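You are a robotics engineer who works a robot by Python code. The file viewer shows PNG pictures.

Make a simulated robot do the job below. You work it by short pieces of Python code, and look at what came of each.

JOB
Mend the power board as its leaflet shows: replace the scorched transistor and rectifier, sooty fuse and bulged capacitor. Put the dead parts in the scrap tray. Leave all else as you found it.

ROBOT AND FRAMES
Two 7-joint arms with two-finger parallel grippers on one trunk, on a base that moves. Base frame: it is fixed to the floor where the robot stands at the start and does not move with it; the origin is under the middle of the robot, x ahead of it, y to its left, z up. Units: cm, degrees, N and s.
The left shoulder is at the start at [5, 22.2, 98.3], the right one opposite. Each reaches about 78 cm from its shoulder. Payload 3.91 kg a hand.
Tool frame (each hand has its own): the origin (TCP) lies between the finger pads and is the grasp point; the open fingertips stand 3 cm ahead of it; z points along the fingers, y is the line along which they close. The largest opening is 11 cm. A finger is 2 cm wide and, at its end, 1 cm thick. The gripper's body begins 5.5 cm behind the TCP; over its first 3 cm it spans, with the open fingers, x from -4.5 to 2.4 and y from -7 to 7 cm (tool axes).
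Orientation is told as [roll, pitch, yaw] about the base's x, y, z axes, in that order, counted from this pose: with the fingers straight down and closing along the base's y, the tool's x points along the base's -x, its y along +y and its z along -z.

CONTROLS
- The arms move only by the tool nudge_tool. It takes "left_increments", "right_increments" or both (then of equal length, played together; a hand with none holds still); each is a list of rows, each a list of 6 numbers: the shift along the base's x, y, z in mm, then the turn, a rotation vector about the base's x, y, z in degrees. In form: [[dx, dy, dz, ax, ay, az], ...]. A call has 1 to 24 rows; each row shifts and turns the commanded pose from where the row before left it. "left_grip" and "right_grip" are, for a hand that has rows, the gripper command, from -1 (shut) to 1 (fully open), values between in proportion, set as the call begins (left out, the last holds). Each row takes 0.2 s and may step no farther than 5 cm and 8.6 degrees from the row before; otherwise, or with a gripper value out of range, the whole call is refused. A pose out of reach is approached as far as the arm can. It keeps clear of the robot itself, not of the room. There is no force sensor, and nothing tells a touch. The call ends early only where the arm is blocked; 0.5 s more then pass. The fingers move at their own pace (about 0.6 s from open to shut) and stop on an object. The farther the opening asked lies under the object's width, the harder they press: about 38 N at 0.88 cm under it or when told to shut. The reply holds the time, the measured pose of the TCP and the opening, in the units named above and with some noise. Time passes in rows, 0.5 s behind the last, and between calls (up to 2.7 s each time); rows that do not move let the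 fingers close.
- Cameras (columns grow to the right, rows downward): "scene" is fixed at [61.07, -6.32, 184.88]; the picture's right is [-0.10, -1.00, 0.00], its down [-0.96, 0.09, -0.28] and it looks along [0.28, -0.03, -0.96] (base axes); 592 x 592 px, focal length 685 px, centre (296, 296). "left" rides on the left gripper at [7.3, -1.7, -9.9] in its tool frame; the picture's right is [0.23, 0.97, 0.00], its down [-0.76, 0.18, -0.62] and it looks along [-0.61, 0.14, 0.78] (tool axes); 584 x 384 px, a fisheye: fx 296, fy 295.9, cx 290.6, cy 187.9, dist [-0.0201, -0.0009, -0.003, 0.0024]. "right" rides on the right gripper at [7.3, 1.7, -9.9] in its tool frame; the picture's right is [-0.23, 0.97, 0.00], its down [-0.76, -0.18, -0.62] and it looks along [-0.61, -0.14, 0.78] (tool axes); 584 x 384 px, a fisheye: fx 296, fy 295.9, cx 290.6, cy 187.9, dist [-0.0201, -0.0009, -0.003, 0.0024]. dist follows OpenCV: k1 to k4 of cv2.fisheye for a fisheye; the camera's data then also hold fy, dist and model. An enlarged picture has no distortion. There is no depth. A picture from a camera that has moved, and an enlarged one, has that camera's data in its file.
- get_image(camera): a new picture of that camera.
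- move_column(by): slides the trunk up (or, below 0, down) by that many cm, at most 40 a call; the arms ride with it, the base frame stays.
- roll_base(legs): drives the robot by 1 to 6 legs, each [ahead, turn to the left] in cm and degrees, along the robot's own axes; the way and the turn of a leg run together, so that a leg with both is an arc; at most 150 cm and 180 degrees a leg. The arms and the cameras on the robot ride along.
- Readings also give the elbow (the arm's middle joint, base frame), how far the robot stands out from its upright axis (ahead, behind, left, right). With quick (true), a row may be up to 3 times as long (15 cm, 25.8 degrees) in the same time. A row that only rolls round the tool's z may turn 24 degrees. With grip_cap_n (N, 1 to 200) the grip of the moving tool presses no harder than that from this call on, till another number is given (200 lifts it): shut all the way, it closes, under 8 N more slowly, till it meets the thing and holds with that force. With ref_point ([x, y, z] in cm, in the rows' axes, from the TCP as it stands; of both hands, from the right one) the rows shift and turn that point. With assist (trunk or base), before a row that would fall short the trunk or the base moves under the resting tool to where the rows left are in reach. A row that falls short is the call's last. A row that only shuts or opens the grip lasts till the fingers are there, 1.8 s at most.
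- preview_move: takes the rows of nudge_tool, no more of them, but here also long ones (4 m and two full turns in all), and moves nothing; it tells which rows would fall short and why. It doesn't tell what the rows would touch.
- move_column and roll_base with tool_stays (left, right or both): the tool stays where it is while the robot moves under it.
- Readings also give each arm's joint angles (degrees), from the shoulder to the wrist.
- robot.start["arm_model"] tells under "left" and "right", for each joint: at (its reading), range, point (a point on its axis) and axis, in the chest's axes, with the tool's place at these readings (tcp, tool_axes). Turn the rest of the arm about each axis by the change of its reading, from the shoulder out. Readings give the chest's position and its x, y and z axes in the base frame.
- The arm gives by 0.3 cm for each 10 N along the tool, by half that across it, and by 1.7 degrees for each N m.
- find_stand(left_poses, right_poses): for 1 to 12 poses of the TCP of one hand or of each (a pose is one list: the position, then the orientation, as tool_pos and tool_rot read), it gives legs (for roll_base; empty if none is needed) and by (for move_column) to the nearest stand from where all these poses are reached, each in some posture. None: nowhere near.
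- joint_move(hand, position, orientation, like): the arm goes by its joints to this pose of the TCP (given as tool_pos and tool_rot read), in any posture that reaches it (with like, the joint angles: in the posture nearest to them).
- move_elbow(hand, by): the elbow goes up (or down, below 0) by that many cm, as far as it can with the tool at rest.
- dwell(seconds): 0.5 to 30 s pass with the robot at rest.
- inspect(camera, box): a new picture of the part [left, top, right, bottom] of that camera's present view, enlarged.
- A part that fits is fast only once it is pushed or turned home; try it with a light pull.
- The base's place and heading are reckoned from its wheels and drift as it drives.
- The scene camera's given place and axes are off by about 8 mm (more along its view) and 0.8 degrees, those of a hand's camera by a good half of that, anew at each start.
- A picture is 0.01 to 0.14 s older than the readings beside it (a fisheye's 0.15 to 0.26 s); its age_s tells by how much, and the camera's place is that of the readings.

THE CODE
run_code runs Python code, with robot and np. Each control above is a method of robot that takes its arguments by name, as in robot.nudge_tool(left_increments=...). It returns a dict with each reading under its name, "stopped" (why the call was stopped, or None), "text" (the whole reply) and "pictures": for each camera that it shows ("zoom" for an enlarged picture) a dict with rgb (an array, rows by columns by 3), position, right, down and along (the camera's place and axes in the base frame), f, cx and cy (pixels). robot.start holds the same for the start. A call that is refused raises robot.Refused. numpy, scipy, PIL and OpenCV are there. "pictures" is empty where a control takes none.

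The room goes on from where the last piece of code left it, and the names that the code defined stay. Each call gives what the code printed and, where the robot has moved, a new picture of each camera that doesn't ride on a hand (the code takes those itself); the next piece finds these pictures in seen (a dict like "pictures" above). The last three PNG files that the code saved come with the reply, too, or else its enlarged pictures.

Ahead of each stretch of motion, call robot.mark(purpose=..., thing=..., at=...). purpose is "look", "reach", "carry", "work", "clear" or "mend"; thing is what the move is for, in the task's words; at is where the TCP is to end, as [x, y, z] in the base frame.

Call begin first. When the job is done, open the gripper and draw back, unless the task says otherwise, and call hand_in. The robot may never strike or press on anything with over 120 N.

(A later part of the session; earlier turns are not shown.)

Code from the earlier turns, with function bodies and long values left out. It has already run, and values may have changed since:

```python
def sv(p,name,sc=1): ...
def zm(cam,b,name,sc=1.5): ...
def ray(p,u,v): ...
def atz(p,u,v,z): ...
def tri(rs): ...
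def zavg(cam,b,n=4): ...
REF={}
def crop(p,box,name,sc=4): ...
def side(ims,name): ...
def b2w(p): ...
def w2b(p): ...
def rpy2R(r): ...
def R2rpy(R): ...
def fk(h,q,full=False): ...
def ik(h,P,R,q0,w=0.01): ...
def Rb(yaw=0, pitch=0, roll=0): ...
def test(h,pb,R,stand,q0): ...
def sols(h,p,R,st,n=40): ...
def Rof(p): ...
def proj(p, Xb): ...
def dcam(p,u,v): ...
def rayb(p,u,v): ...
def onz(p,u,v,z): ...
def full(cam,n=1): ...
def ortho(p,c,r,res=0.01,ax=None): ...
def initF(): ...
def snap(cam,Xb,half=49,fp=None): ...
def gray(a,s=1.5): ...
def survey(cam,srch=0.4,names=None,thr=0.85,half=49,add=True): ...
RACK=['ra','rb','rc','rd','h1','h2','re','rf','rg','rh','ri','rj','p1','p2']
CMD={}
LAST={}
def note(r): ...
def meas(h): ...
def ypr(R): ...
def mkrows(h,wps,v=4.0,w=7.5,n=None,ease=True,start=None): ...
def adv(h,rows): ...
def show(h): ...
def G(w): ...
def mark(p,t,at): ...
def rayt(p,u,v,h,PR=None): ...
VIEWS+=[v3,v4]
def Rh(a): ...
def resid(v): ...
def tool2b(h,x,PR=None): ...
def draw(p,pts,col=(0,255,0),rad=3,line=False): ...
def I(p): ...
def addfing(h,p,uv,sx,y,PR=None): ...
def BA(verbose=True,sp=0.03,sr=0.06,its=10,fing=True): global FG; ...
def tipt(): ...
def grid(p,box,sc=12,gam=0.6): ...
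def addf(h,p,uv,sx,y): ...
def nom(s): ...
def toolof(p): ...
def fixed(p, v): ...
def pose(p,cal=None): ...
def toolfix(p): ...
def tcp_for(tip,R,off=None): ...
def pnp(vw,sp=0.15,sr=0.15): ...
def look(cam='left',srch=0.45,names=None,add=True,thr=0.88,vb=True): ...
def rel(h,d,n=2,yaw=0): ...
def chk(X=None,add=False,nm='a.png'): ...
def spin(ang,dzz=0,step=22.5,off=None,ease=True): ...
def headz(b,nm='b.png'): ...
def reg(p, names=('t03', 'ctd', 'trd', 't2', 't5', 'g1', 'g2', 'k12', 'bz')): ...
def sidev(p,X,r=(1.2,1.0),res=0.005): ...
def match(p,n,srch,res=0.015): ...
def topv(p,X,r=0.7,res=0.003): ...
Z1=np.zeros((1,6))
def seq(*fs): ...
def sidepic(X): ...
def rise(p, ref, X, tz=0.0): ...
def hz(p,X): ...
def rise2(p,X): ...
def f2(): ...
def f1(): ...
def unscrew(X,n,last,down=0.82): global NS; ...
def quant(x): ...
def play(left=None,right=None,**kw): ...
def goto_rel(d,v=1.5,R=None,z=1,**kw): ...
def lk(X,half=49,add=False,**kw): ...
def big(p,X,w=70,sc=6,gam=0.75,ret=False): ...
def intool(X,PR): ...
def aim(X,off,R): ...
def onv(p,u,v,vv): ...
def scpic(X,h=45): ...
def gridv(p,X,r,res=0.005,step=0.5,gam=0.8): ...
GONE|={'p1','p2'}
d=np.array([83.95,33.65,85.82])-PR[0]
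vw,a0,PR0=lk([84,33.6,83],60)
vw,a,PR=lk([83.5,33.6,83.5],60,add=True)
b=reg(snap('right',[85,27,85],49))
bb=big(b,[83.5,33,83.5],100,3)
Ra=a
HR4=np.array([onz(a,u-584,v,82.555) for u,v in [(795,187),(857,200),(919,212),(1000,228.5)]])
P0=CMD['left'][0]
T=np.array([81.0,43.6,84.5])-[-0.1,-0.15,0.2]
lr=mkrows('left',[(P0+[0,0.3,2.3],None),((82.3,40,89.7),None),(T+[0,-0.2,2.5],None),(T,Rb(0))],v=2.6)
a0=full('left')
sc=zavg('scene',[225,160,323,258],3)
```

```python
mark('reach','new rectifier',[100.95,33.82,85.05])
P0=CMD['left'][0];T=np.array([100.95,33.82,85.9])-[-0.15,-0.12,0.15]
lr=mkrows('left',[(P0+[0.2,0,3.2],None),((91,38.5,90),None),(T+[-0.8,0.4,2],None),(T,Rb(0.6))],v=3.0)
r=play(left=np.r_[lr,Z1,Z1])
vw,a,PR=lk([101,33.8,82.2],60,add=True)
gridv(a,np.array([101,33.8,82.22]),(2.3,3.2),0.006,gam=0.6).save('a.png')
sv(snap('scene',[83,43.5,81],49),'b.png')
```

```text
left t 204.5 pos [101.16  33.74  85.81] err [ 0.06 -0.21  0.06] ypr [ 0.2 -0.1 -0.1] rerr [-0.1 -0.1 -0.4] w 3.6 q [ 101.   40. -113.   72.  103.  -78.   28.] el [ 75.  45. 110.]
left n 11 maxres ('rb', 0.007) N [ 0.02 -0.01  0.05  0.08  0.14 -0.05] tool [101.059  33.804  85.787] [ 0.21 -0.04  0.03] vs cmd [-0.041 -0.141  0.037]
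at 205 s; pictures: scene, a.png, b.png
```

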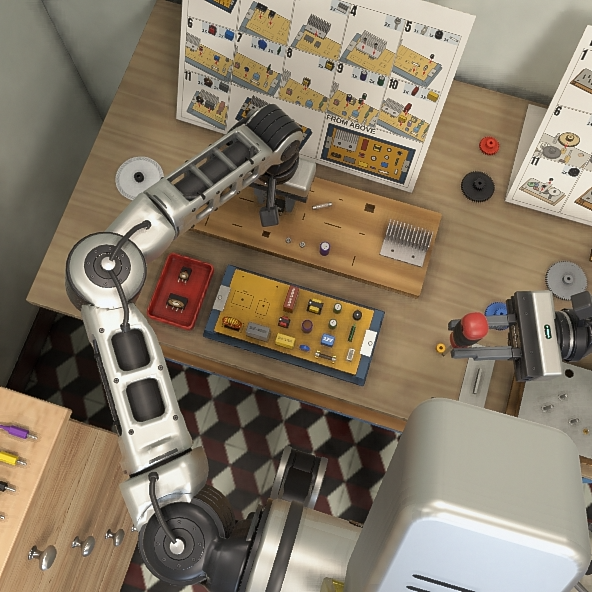

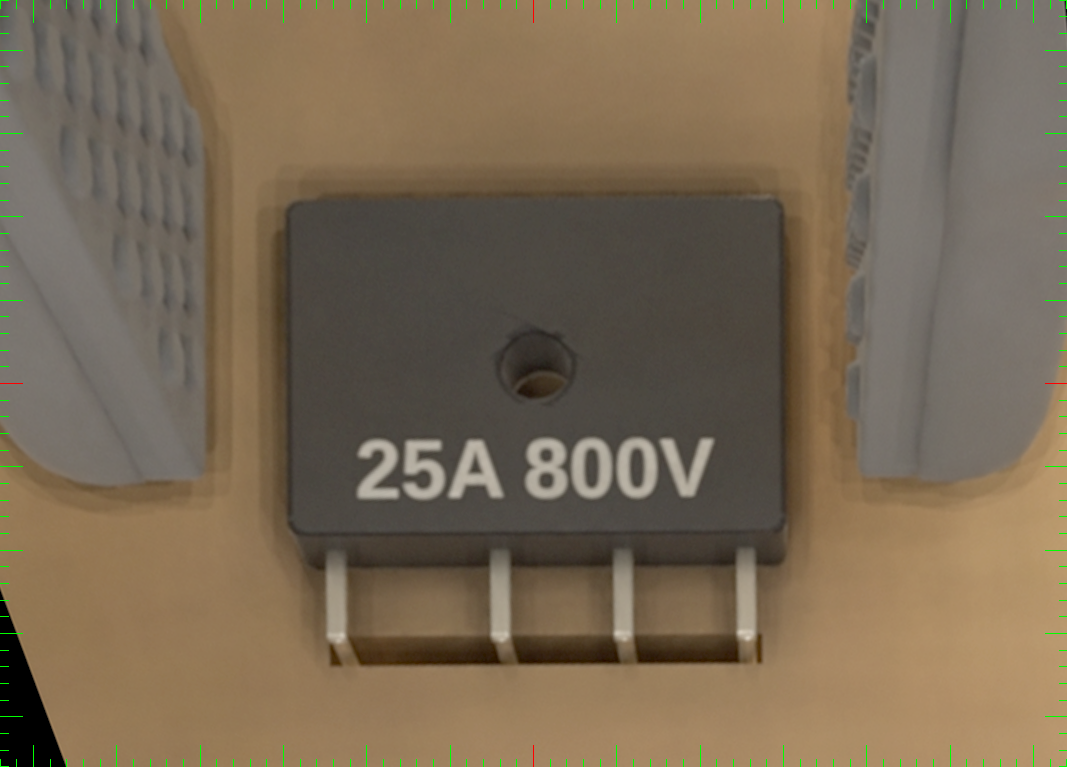

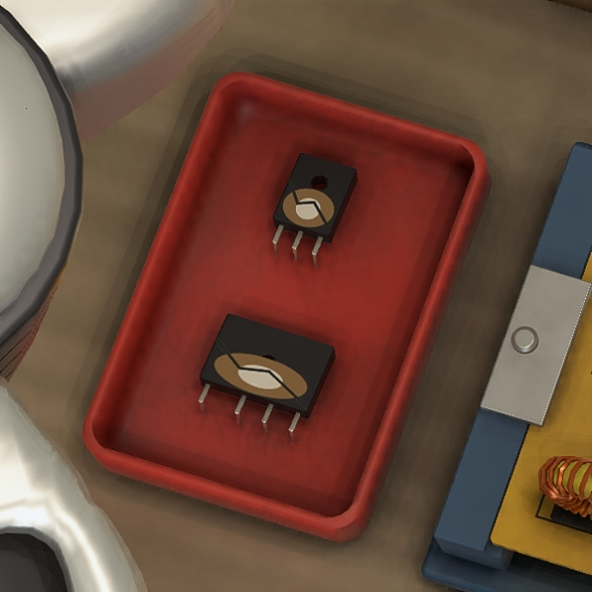

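```python
r=goto_rel([-0.03,0.0,-0.8],z=2)
vw,a,PR=lk([101,33.8,82.2],60)
if abs(PR[0][2]-85.03)>0.05:
    r=play(left=rel('left',[0,0,85.03-PR[0][2]],1),lg=-1,grip_cap_n=28)
else: r=play(left=Z1,lg=-1,grip_cap_n=28)
vw,a0,PR0=lk([101,33.8,82.2],60);GONE|={'nRt'}
mark('carry','new rectifier',[84.05,33.66,85.87])
r=play(left=np.r_[rel('left',[0,0,1.5],4),Z1])
vw,a,PR=lk([100.5,33.8,83],49)
b=reg(snap('right',[101,33,83],49),RACK);bb=big(b,[100.3,33,83.2],75,4)
side([I(a0),I(a),I(bb)],'a.png')
```

```text
left t 205.2 pos [101.01  33.77  85.23] err [-0.06 -0.17  0.28] ypr [ 0.2 -0.1 -0.1] rerr [-0.1 -0.1 -0.4] w 3.6 q [ 101.   40. -113.   72.  103.  -77.   28.] el [ 75.  45. 110.]
left n 11 maxres ('rf', 0.008) N [ 0.09 -0.09 -0.09  0.08  0.   -0.02] tool [100.969  33.764  85.127] [ 0.19 -0.16  0.06] vs cmd [-0.099 -0.178  0.177]
left t 206.0 pos [101.03  33.79  85.2 ] err [-0.04 -0.15  0.35] ypr [ 0.2 -0.1  0. ] rerr [ 0.  -0.1 -0.4] w 2.92 q [ 100.   40. -113.   72.  103.  -77.   28.] el [ 75.  45. 110.]
left n 12 maxres ('nRt', 0.047) N [0.04 0.   0.05 0.1  0.03 0.01] tool [100.958  33.795  85.063] [ 0.19 -0.16  0.06] vs cmd [-0.111 -0.148  0.213]
left t 207.1 pos [101.02  33.84  86.54] err [-0.05 -0.1   0.19] ypr [ 0.2 -0.1  0. ] rerr [ 0.  -0.1 -0.4] w 2.92 q [ 102.   41. -113.   73.  103.  -79.   28.] el [ 75.  46. 111.]
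left n 11 maxres ('rh', 0.007) N [-0.01 -0.12  0.26 -0.03  0.15 -0.06] tool [100.942  33.912  86.347] [ 0.23 -0.17  0.06] vs cmd [-0.126 -0.03  -0.003]
at 207 s; pictures: scene, a.png
```

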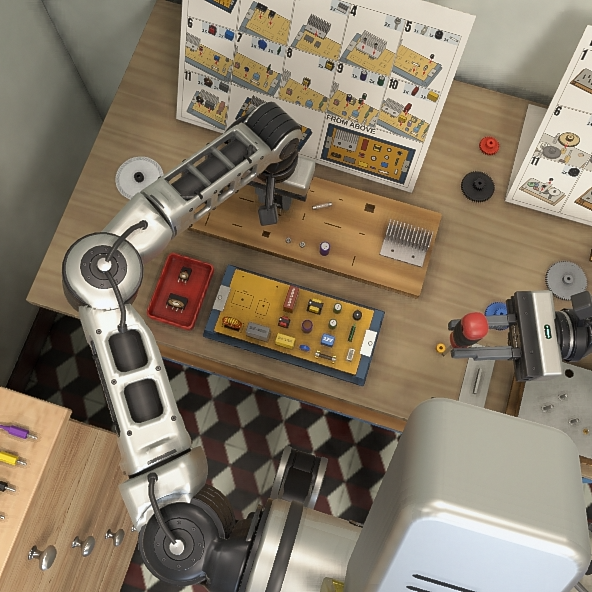

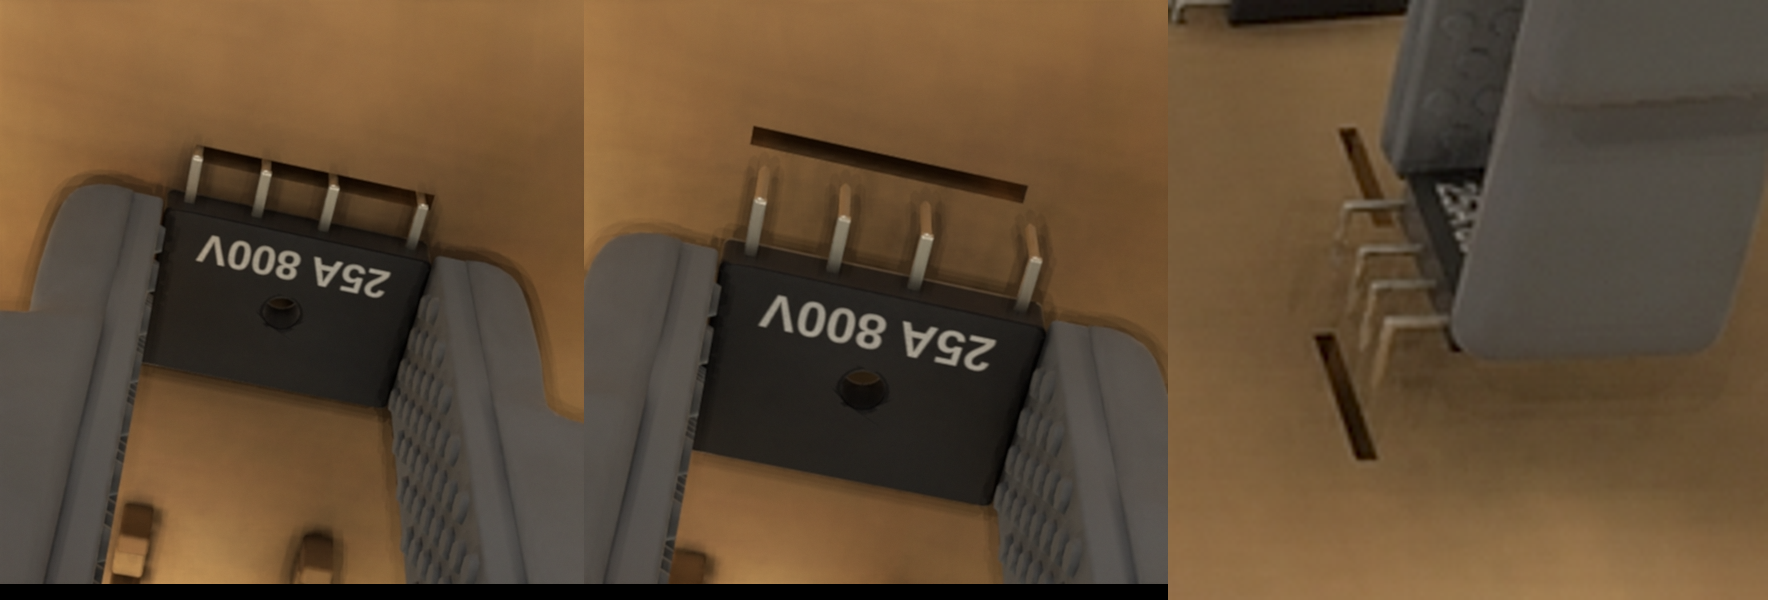

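```python
A1=big(a,tool2b('left',[1.4,0,3.4],PR),170,5);B1=big(b,tool2b('left',[1.4,0,3.4],PR),45,10)
I(A1).crop((0,550,1700,1150)).save('a.png');I(B1).save('b.png')
```

```text
at 207 s; pictures: a.png, b.png
```

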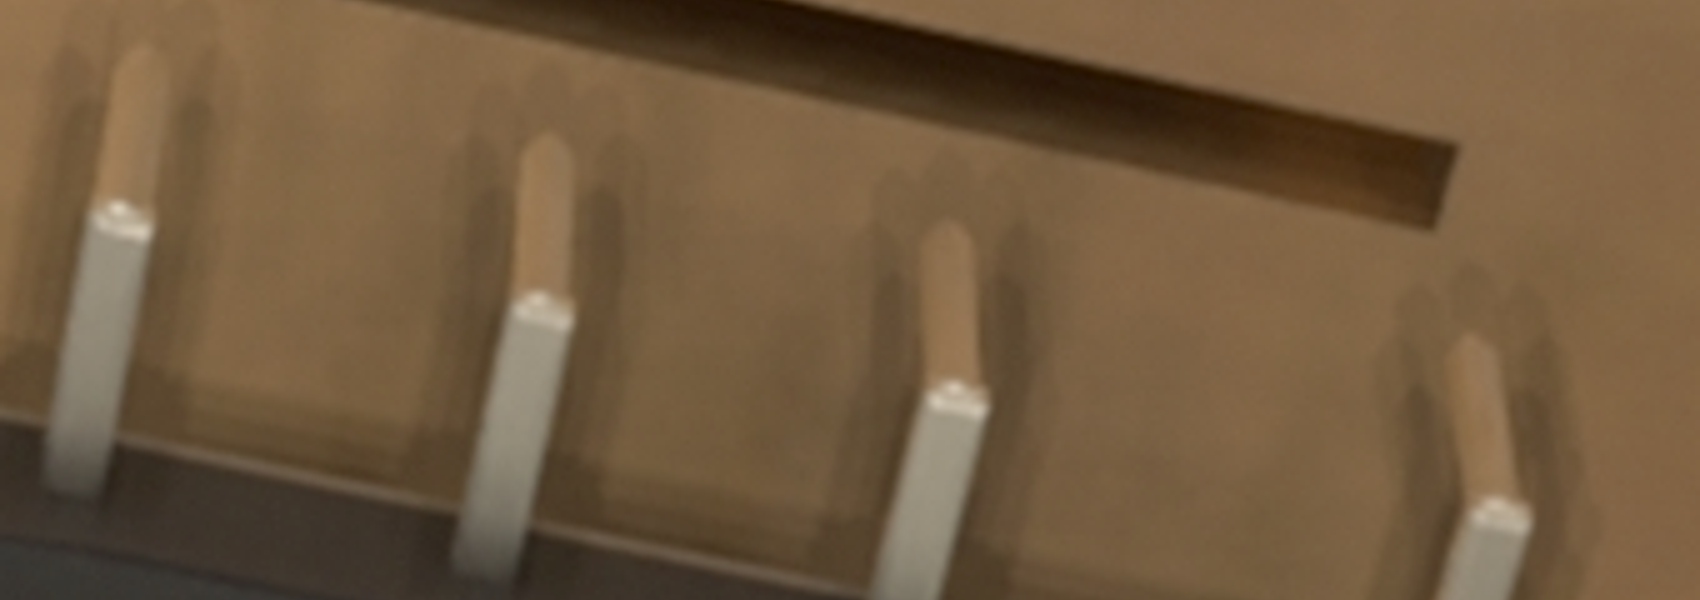

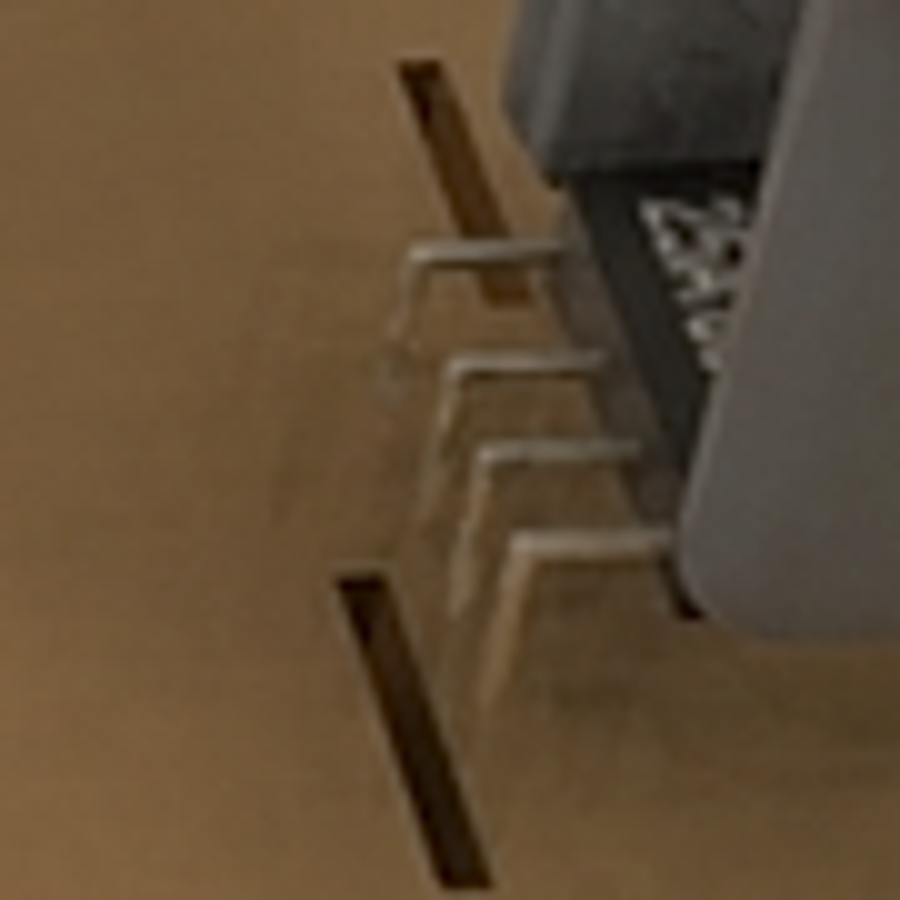

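```python
PINS=[]
for l,rr in zip([(144,47),(549,133),(948,221),(1472,336)],[(485,715),(455,622),(424,528),(385,410)]):
    X,e=tri([rayb(A1,l[0],l[1]+550),rayb(B1,*rr)]);PINS.append(intool(X,PR));print(PINS[-1],np.round(e,3))
PINS=np.array(PINS)
print('body bottom in tool at grasp',PR0[0][2]-81.722)
zt=PINS[:,2].mean()
PINS=np.array([(lambda o,d:o+d*(zt-o[2])/d[2])(*rayt(A1,l[0],l[1]+550,'left',PR)) for l in [(144,47),(549,133),(948,221),(1472,336)]]);print(PINS)
# holes again with the present map
v_=[v for v in VIEWS if v['p']['position'][0]==Ra['position'][0] and v['cam']=='left'][-1];Ra=fixed(Ra,v_)
HR4=np.array([onz(Ra,u-584,v,82.555) for u,v in [(795,187),(857,200),(919,212),(1000,228.5)]]);print(HR4)
def fit2(PR,pins,holes):
    X=tool2b('left',pins,PR);d=holes.mean(0)-X.mean(0)
    a=X[:,:2]-X[:,:2].mean(0);b_=holes[:,:2]-holes[:,:2].mean(0)
    yaw=np.degrees(np.arctan2((a[:,0]*b_[:,1]-a[:,1]*b_[:,0]).sum(),(a*b_).sum()));return d,yaw
d,yaw=fit2(PR,PINS,HR4);print(d,yaw)
ycmd=ypr(CMD['left'][1])[0]
R=Rb(ycmd+yaw-0.15,0.1);OFF=np.array([-0.1,-0.13,0.13])
T=aim(HR4.mean(0)+[0,0,0.35],PINS.mean(0),R);P0=CMD['left'][0];print(T)
lr=mkrows('left',[(P0+[-1,0,2.2],None),((90,33.8,89.8),None),(T+[0.6,0,1.6],None),(T,R)],v=2.8)
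r=play(left=np.r_[lr,Z1,Z1])
def pinlook(pins,holes,w=170,sc=4,add=False):
    vw,a,PR=lk(holes.mean(0)+[.3,0,0],49,add=add);d,yaw=fit2(PR,pins,holes);print('to go',d,'yaw',round(yaw,2))
    q=big(a,holes.mean(0)+[.3,0,0],w,sc);q=draw(draw(q,holes,rad=3),tool2b('left',pins,PR),(255,0,0),3)
    n=q['rgb'].shape[0];I(q).crop((0,n//4,n,3*n//4)).save('a.png');return a,PR,d,yaw
a,PR,d,yaw=pinlook(PINS,HR4,add=True)
```

```text
[ 1.386 -1.319  3.89 ] [0.005 0.005]
[ 1.388 -0.566  3.881] [0.001 0.001]
[1.396 0.185 3.853] [0.003 0.003]
[1.401 1.184 3.833] [0.006 0.006]
body bottom in tool at grasp 3.3411074196580017
[[ 1.392 -1.319  3.864]
 [ 1.396 -0.567  3.864]
 [ 1.394  0.186  3.864]
 [ 1.393  1.19   3.864]]
[[82.606 32.419 82.555]
 [82.607 33.167 82.555]
 [82.595 33.921 82.555]
 [82.591 34.922 82.555]]
[-16.961  -0.176   0.077] 0.153368854418825
[84.099 33.88  86.637]
left t 209.4 pos [84.14 34.   86.73] err [0.05 0.13 0.09] ypr [ 0.2  0.  -0.1] rerr [-0.1 -0.1 -0.4] w 2.92 q [ 113.   67. -118.  119.   95.  -80.   49.] el [ 64.  54. 111.]
left n 8 maxres ('k12', 0.004) N [-0.    0.   -0.05 -0.    0.    0.06] tool [84.105 33.911 86.73 ] [ 0.3   0.06 -0.08] vs cmd [0.009 0.036 0.09 ]
to go [-0.108 -0.164 -0.312] yaw 0.08
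at 209 s; pictures: scene, a.png
```

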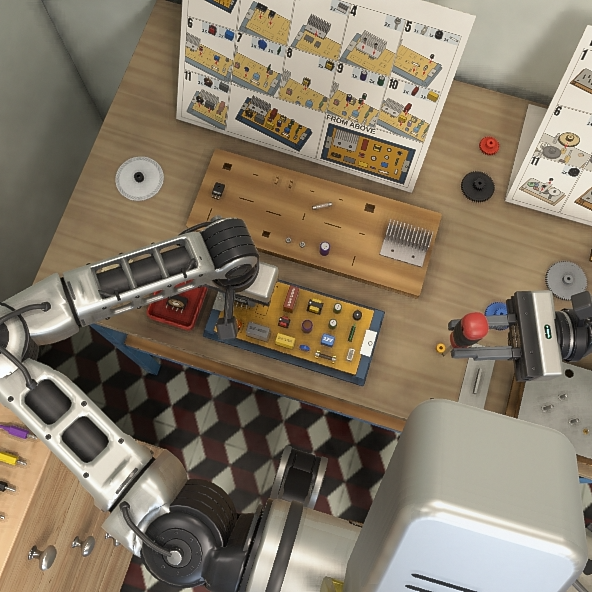

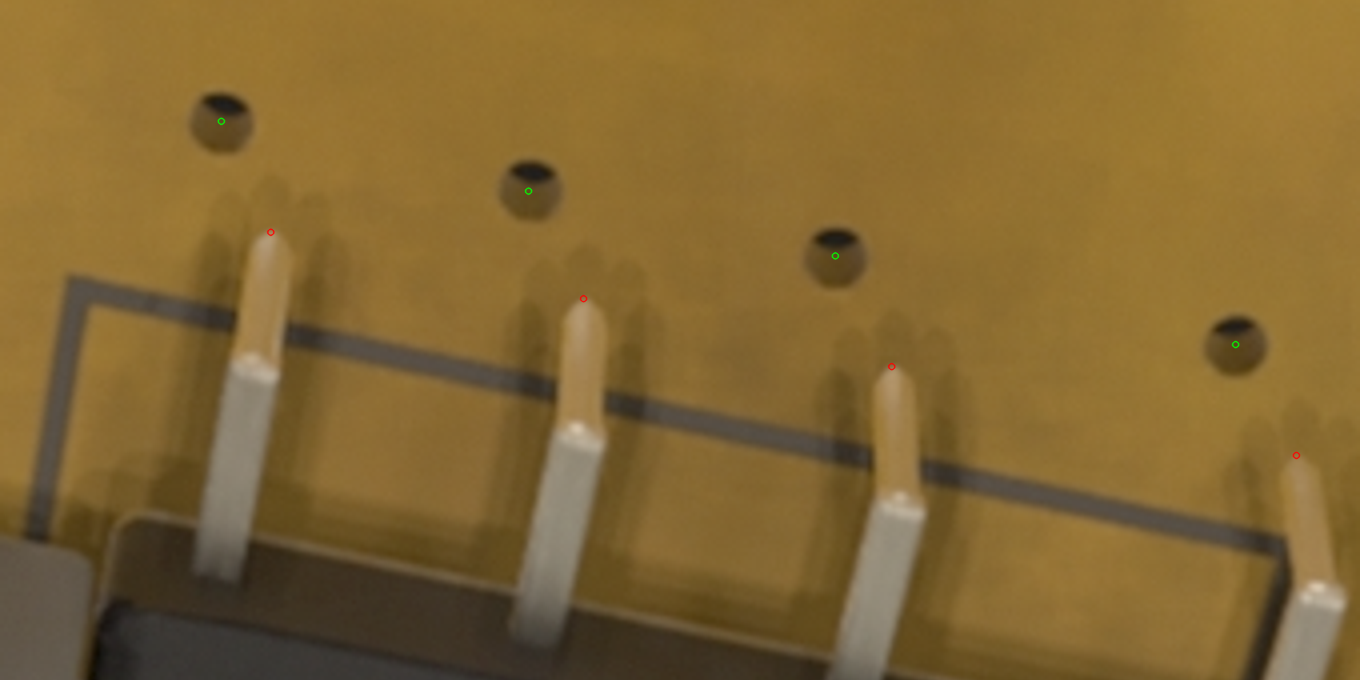

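```python
def servo(pins,holes,hover=0.08,tol=0.025,n=4,d=None,gain=1.0,**kw):
    for i in range(n):
        mv=np.array([d[0]*gain,d[1]*gain,d[2]+hover if abs(d[2]+hover)>0.04 else 0])
        r=play(left=np.r_[rel('left',mv,1),Z1,Z1],quiet=True)
        a,PR,d,yaw=pinlook(pins,holes,**kw)
        if np.hypot(d[0],d[1])<tol: break
    return a,PR,d,yaw
a,PR,d,yaw=servo(PINS,HR4,d=d,hover=0.1,n=3)
```

```text
left n 8 maxres ('ctd', 0.004) N [-0.08 -0.05  0.01  0.03  0.    0.08] tool [83.928 33.65  86.467] [ 0.23  0.04 -0.03] vs cmd [-0.063 -0.061  0.037]
to go [ 0.068  0.092 -0.049] yaw 0.15
left n 8 maxres ('t03', 0.002) N [-0.02 -0.   -0.02 -0.02 -0.01  0.02] tool [84.037 33.688 86.574] [ 0.29  0.07 -0.06] vs cmd [-0.023 -0.118  0.094]
to go [-0.039  0.058 -0.156] yaw 0.1
left n 8 maxres ('t03', 0.002) N [ 0.02 -0.13  0.01 -0.01  0.04  0.07] tool [84.012 33.778 86.469] [ 0.26  0.03 -0.06] vs cmd [-0.011 -0.088  0.049]
to go [-0.017 -0.033 -0.051] yaw 0.13
at 212 s; pictures: scene, a.png
```

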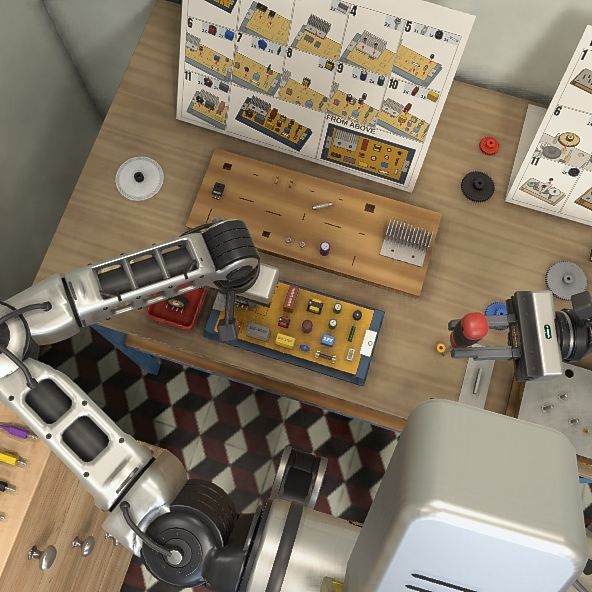

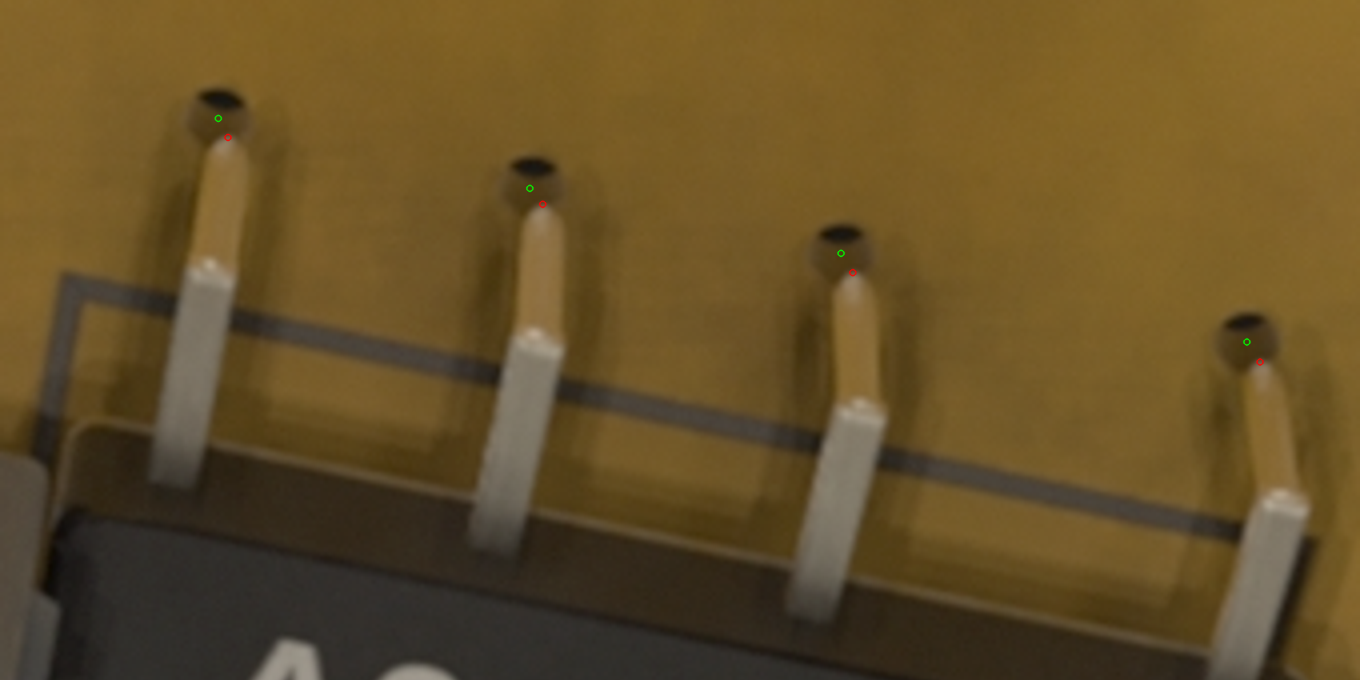

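```python
mark('work','new rectifier',[84.0,33.75,85.88])
r=play(left=np.r_[rel('left',[-0.01,-0.015,-0.24],2),Z1,Z1],quiet=True)
a,PR,d,yaw=pinlook(PINS,HR4)
```

```text
left n 8 maxres ('trd', 0.002) N [ 0.09 -0.04 -0.08 -0.02 -0.06  0.11] tool [83.915 33.748 86.391] [ 0.23  0.04 -0.02] vs cmd [-0.094 -0.101  0.211]
to go [ 0.081 -0.006  0.027] yaw 0.15
at 212 s; pictures: scene, a.png
```

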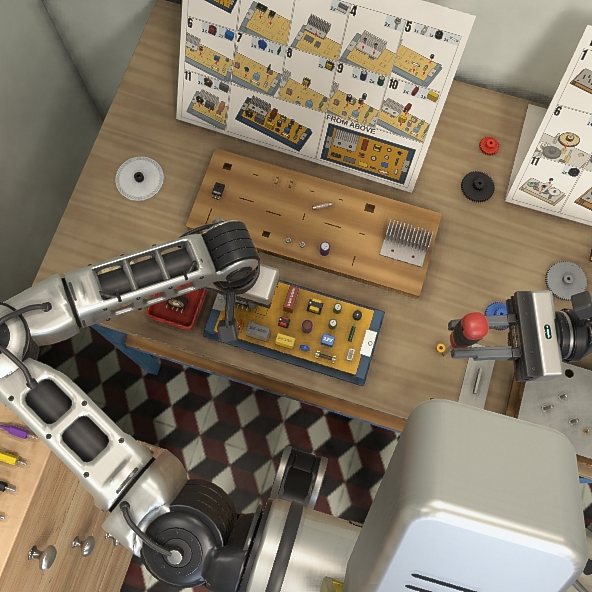

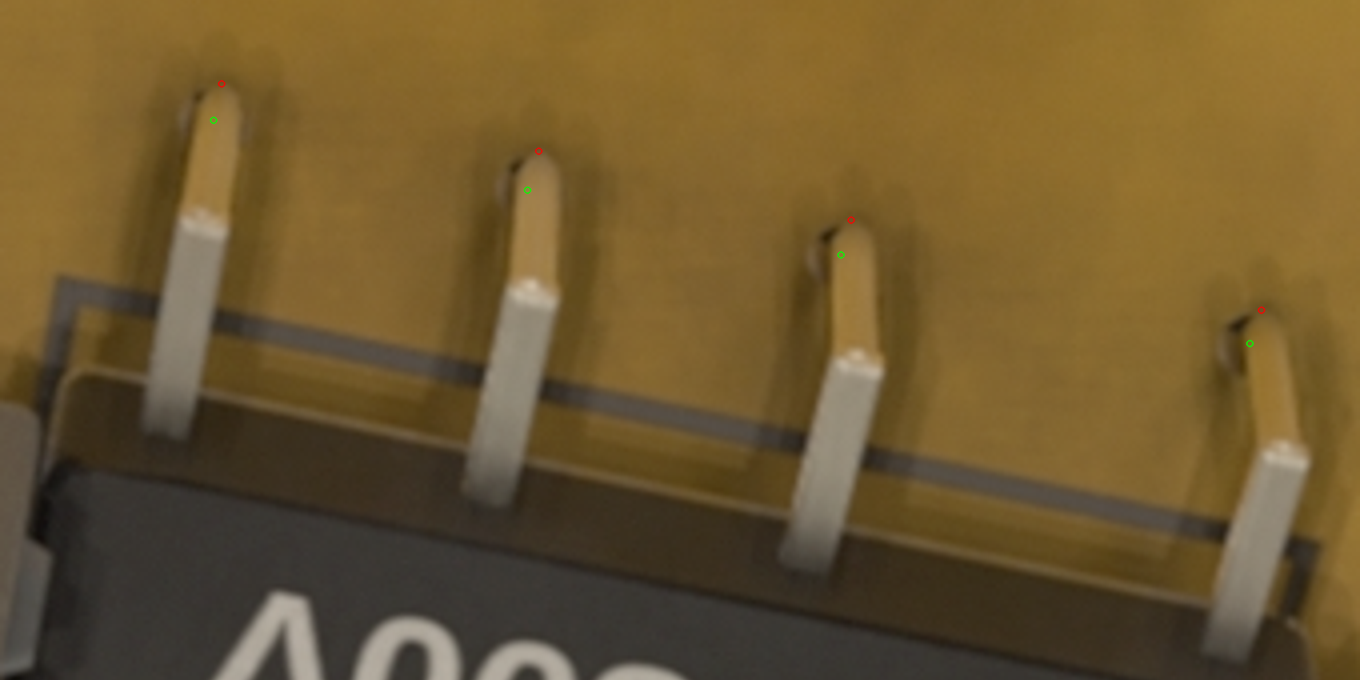

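```python
r=play(left=np.r_[rel('left',[0.1,-0.01,0],2),Z1,Z1],quiet=True)
a,PR,d,yaw=pinlook(PINS,HR4)
```

```text
left n 8 maxres ('k12', 0.003) N [ 0.09 -0.05 -0.08 -0.01 -0.07  0.09] tool [83.919 33.746 86.379] [ 0.24  0.06 -0.04] vs cmd [-0.193 -0.092  0.199]
to go [ 0.079 -0.003  0.039] yaw 0.14
at 213 s; pictures: scene, a.png
```

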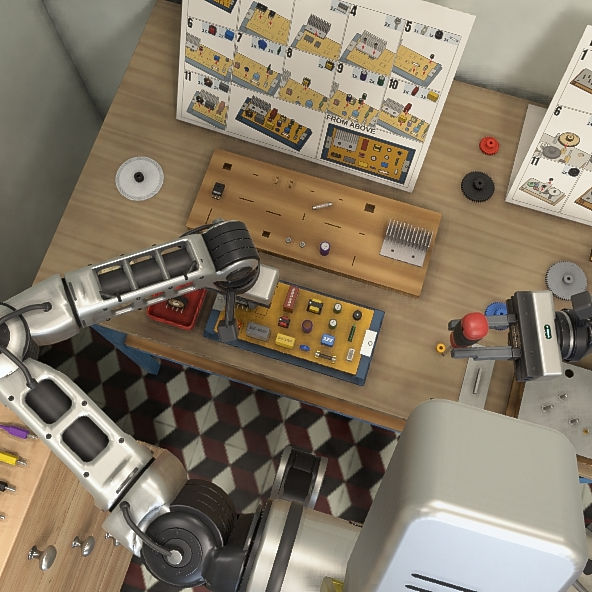

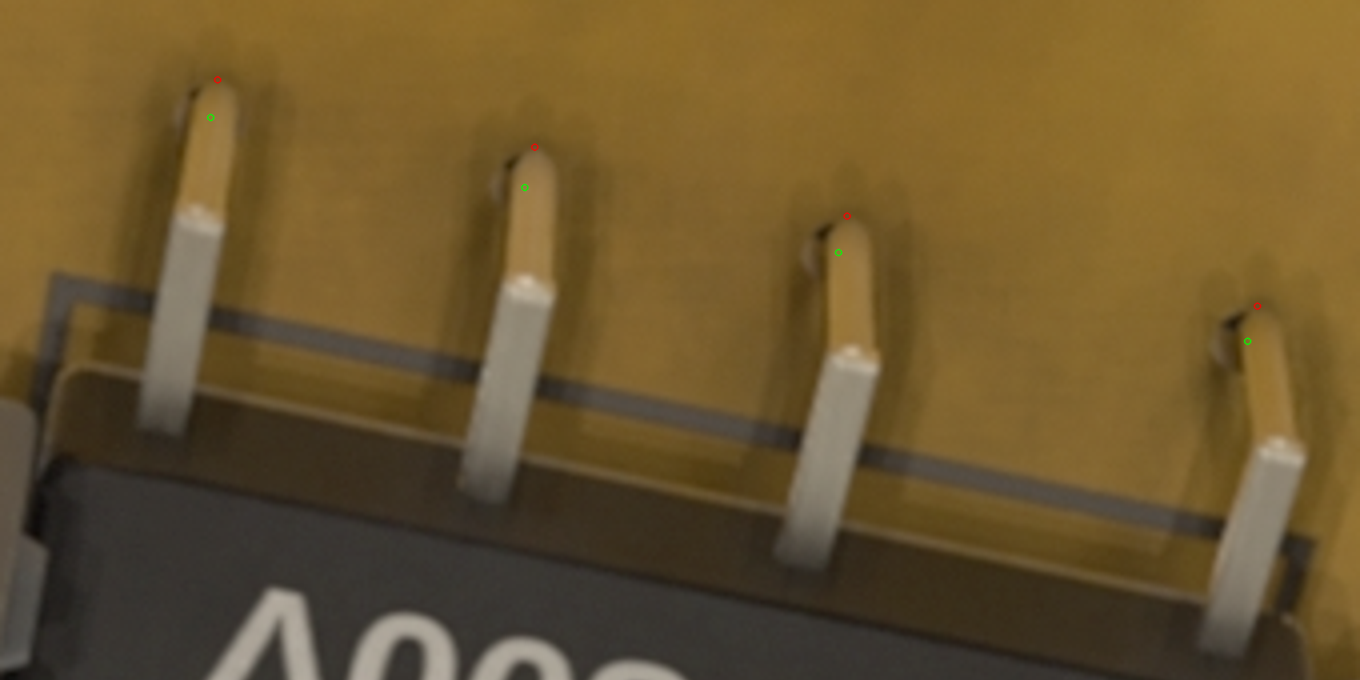

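```python
r=play(left=np.r_[rel('left',[0.04,0,0.09],1),Z1,Z1],quiet=True)
a,PR,d,yaw=pinlook(PINS,HR4)
```

```text
left n 8 maxres ('t03', 0.003) N [-0.05 -0.05 -0.1  -0.04 -0.01 -0.04] tool [84.015 33.779 86.46 ] [ 0.28  0.1  -0.07] vs cmd [-0.141 -0.057  0.19 ]
to go [-0.016 -0.032 -0.043] yaw 0.1
at 214 s; pictures: scene, a.png
```

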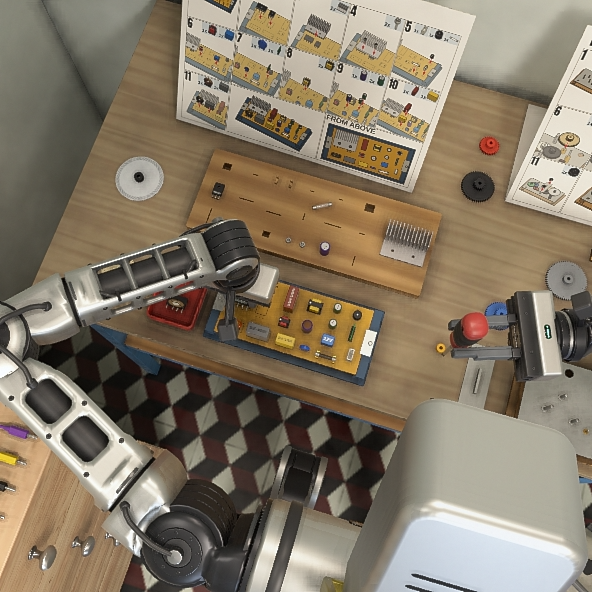

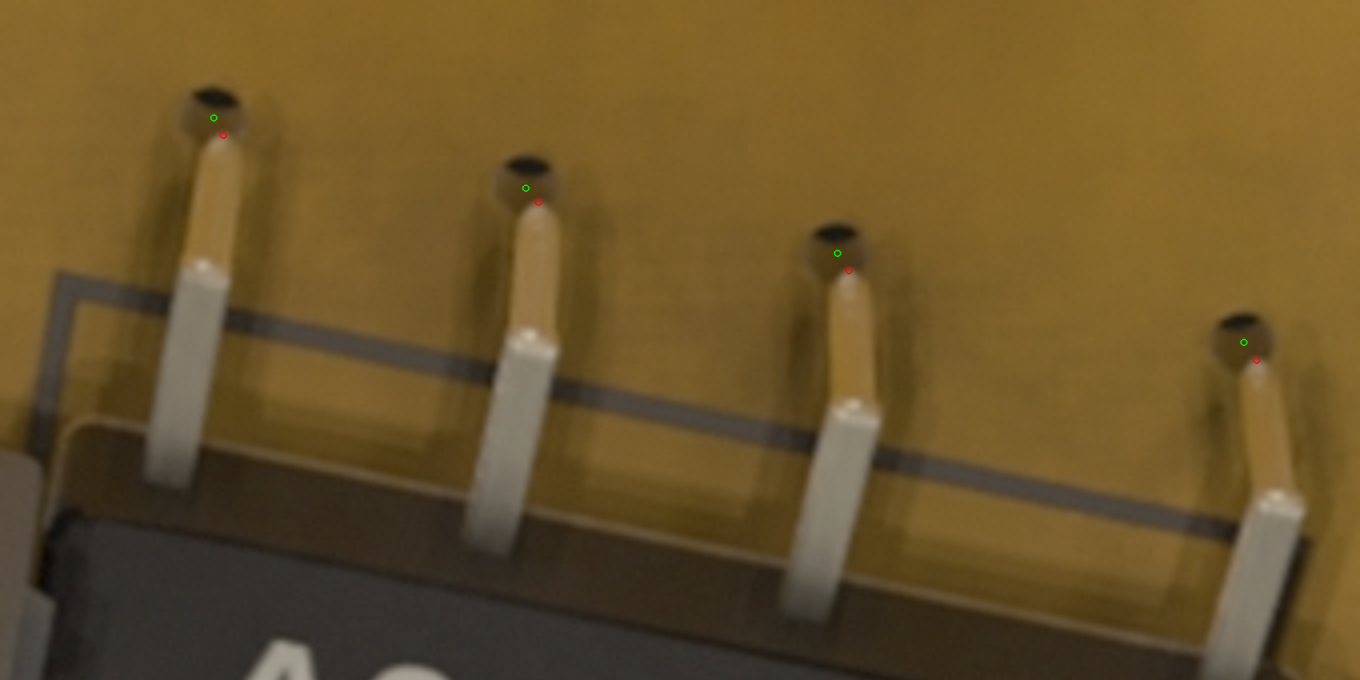

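```python
b=zavg('right',[310,95,408,193],4);b['cam']='right';b=reg(b)
tp=tool2b('left',PINS,PR)
q=big(b,HR4.mean(0),40,12,gam=0.9);q2=draw(draw(q,HR4,rad=4),tp,(255,0,0),4)
side([I(q).crop((200,0,800,960)),I(q2).crop((200,0,800,960))],'a.png')
print(LAST['left_joint angles'],LAST['chest position'])
```

```text
[113.0, 67.1, -117.9, 119.5, 94.5, -80.0, 49.5] [45.26, -14.01, 106.11]
at 214 s; pictures: a.png
```

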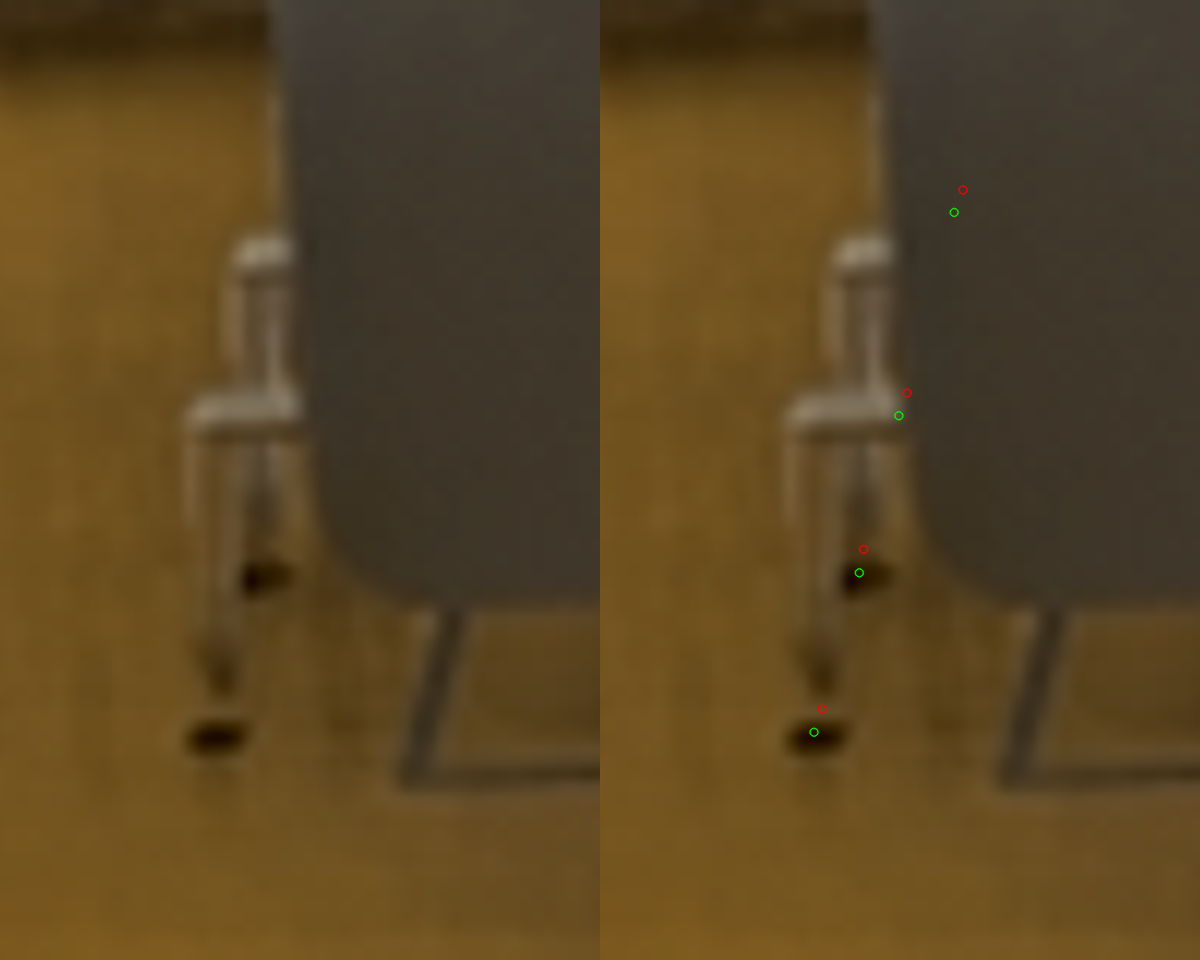

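```python
JL=[]
def jl(): JL.append((CMD['left'][0].copy(),PR[0].copy(),LAST['left_joint angles']))
jl()
r=play(left=np.r_[rel('left',[0,0,-0.35],1),Z1,Z1],quiet=True)
a,PR,d,yaw=pinlook(PINS,HR4);jl()
```

```text
left n 8 maxres ('t03', 0.002) N [ 0.03  0.   -0.02 -0.03  0.07  0.04] tool [83.971 33.701 86.066] [0.2  0.02 0.05] vs cmd [-0.185 -0.134  0.146]
to go [0.024 0.035 0.353] yaw 0.18
at 215 s; pictures: scene, a.png
```

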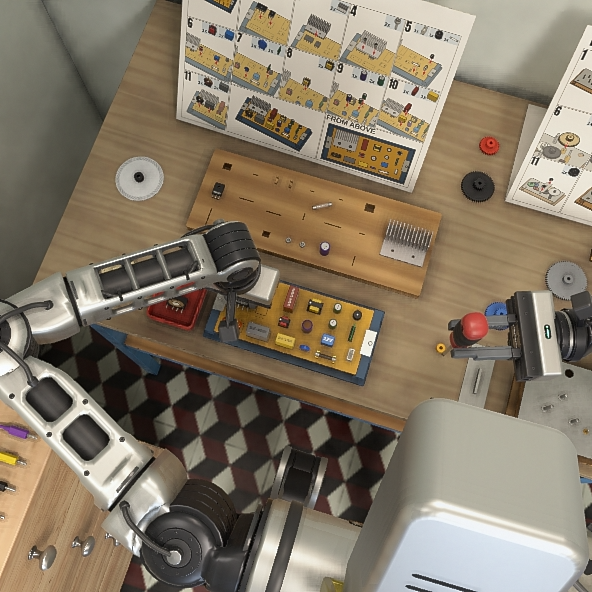

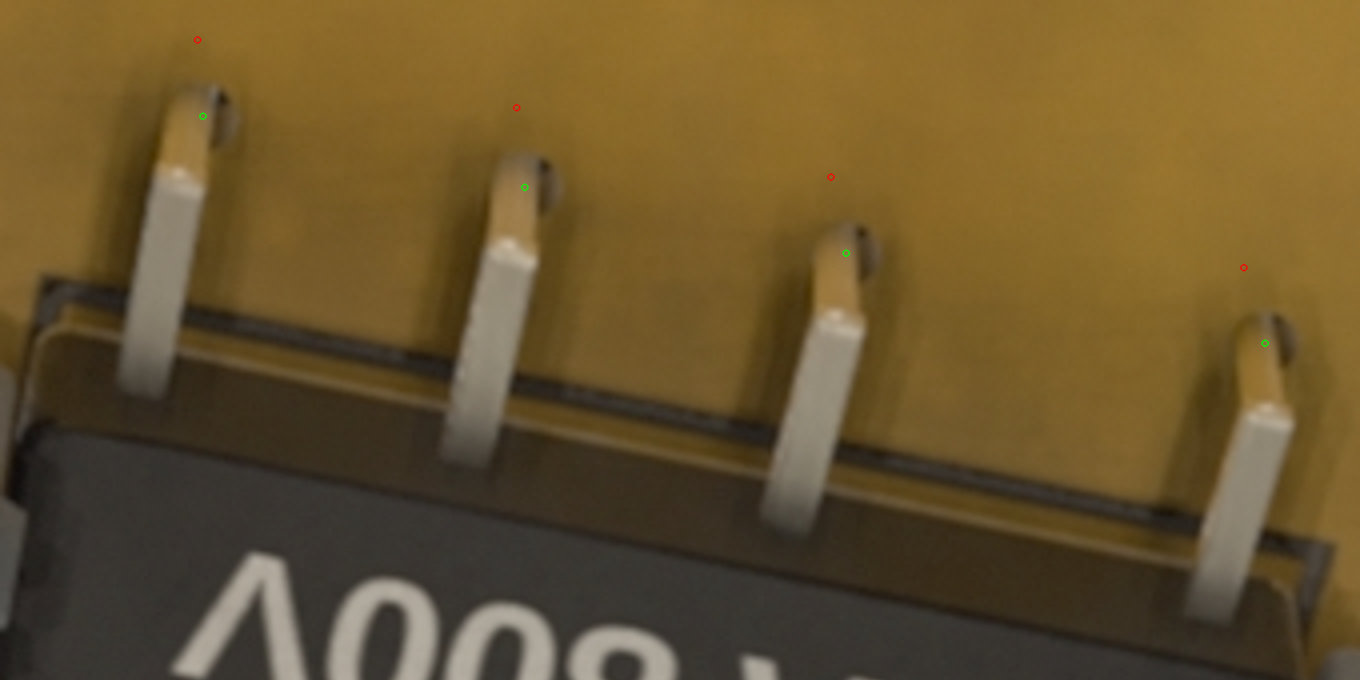

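```python
r=play(left=np.r_[rel('left',[0.03,0.05,-0.45],2),Z1,Z1],quiet=True)
a,PR,d,yaw=pinlook(PINS,HR4);jl()
gridv(a,np.array([83.7,33.66,83.055]),(1.7,2.2),0.004,gam=0.6).save('b.png')
```

```text
left n 8 maxres ('t03', 0.002) N [ 0.01 -0.07  0.    0.02 -0.    0.01] tool [84.027 33.708 85.85 ] [0.31 0.02 0.04] vs cmd [-0.163 -0.175  0.38 ]
to go [-0.033  0.032  0.568] yaw 0.07
at 216 s; pictures: scene, a.png, b.png
```

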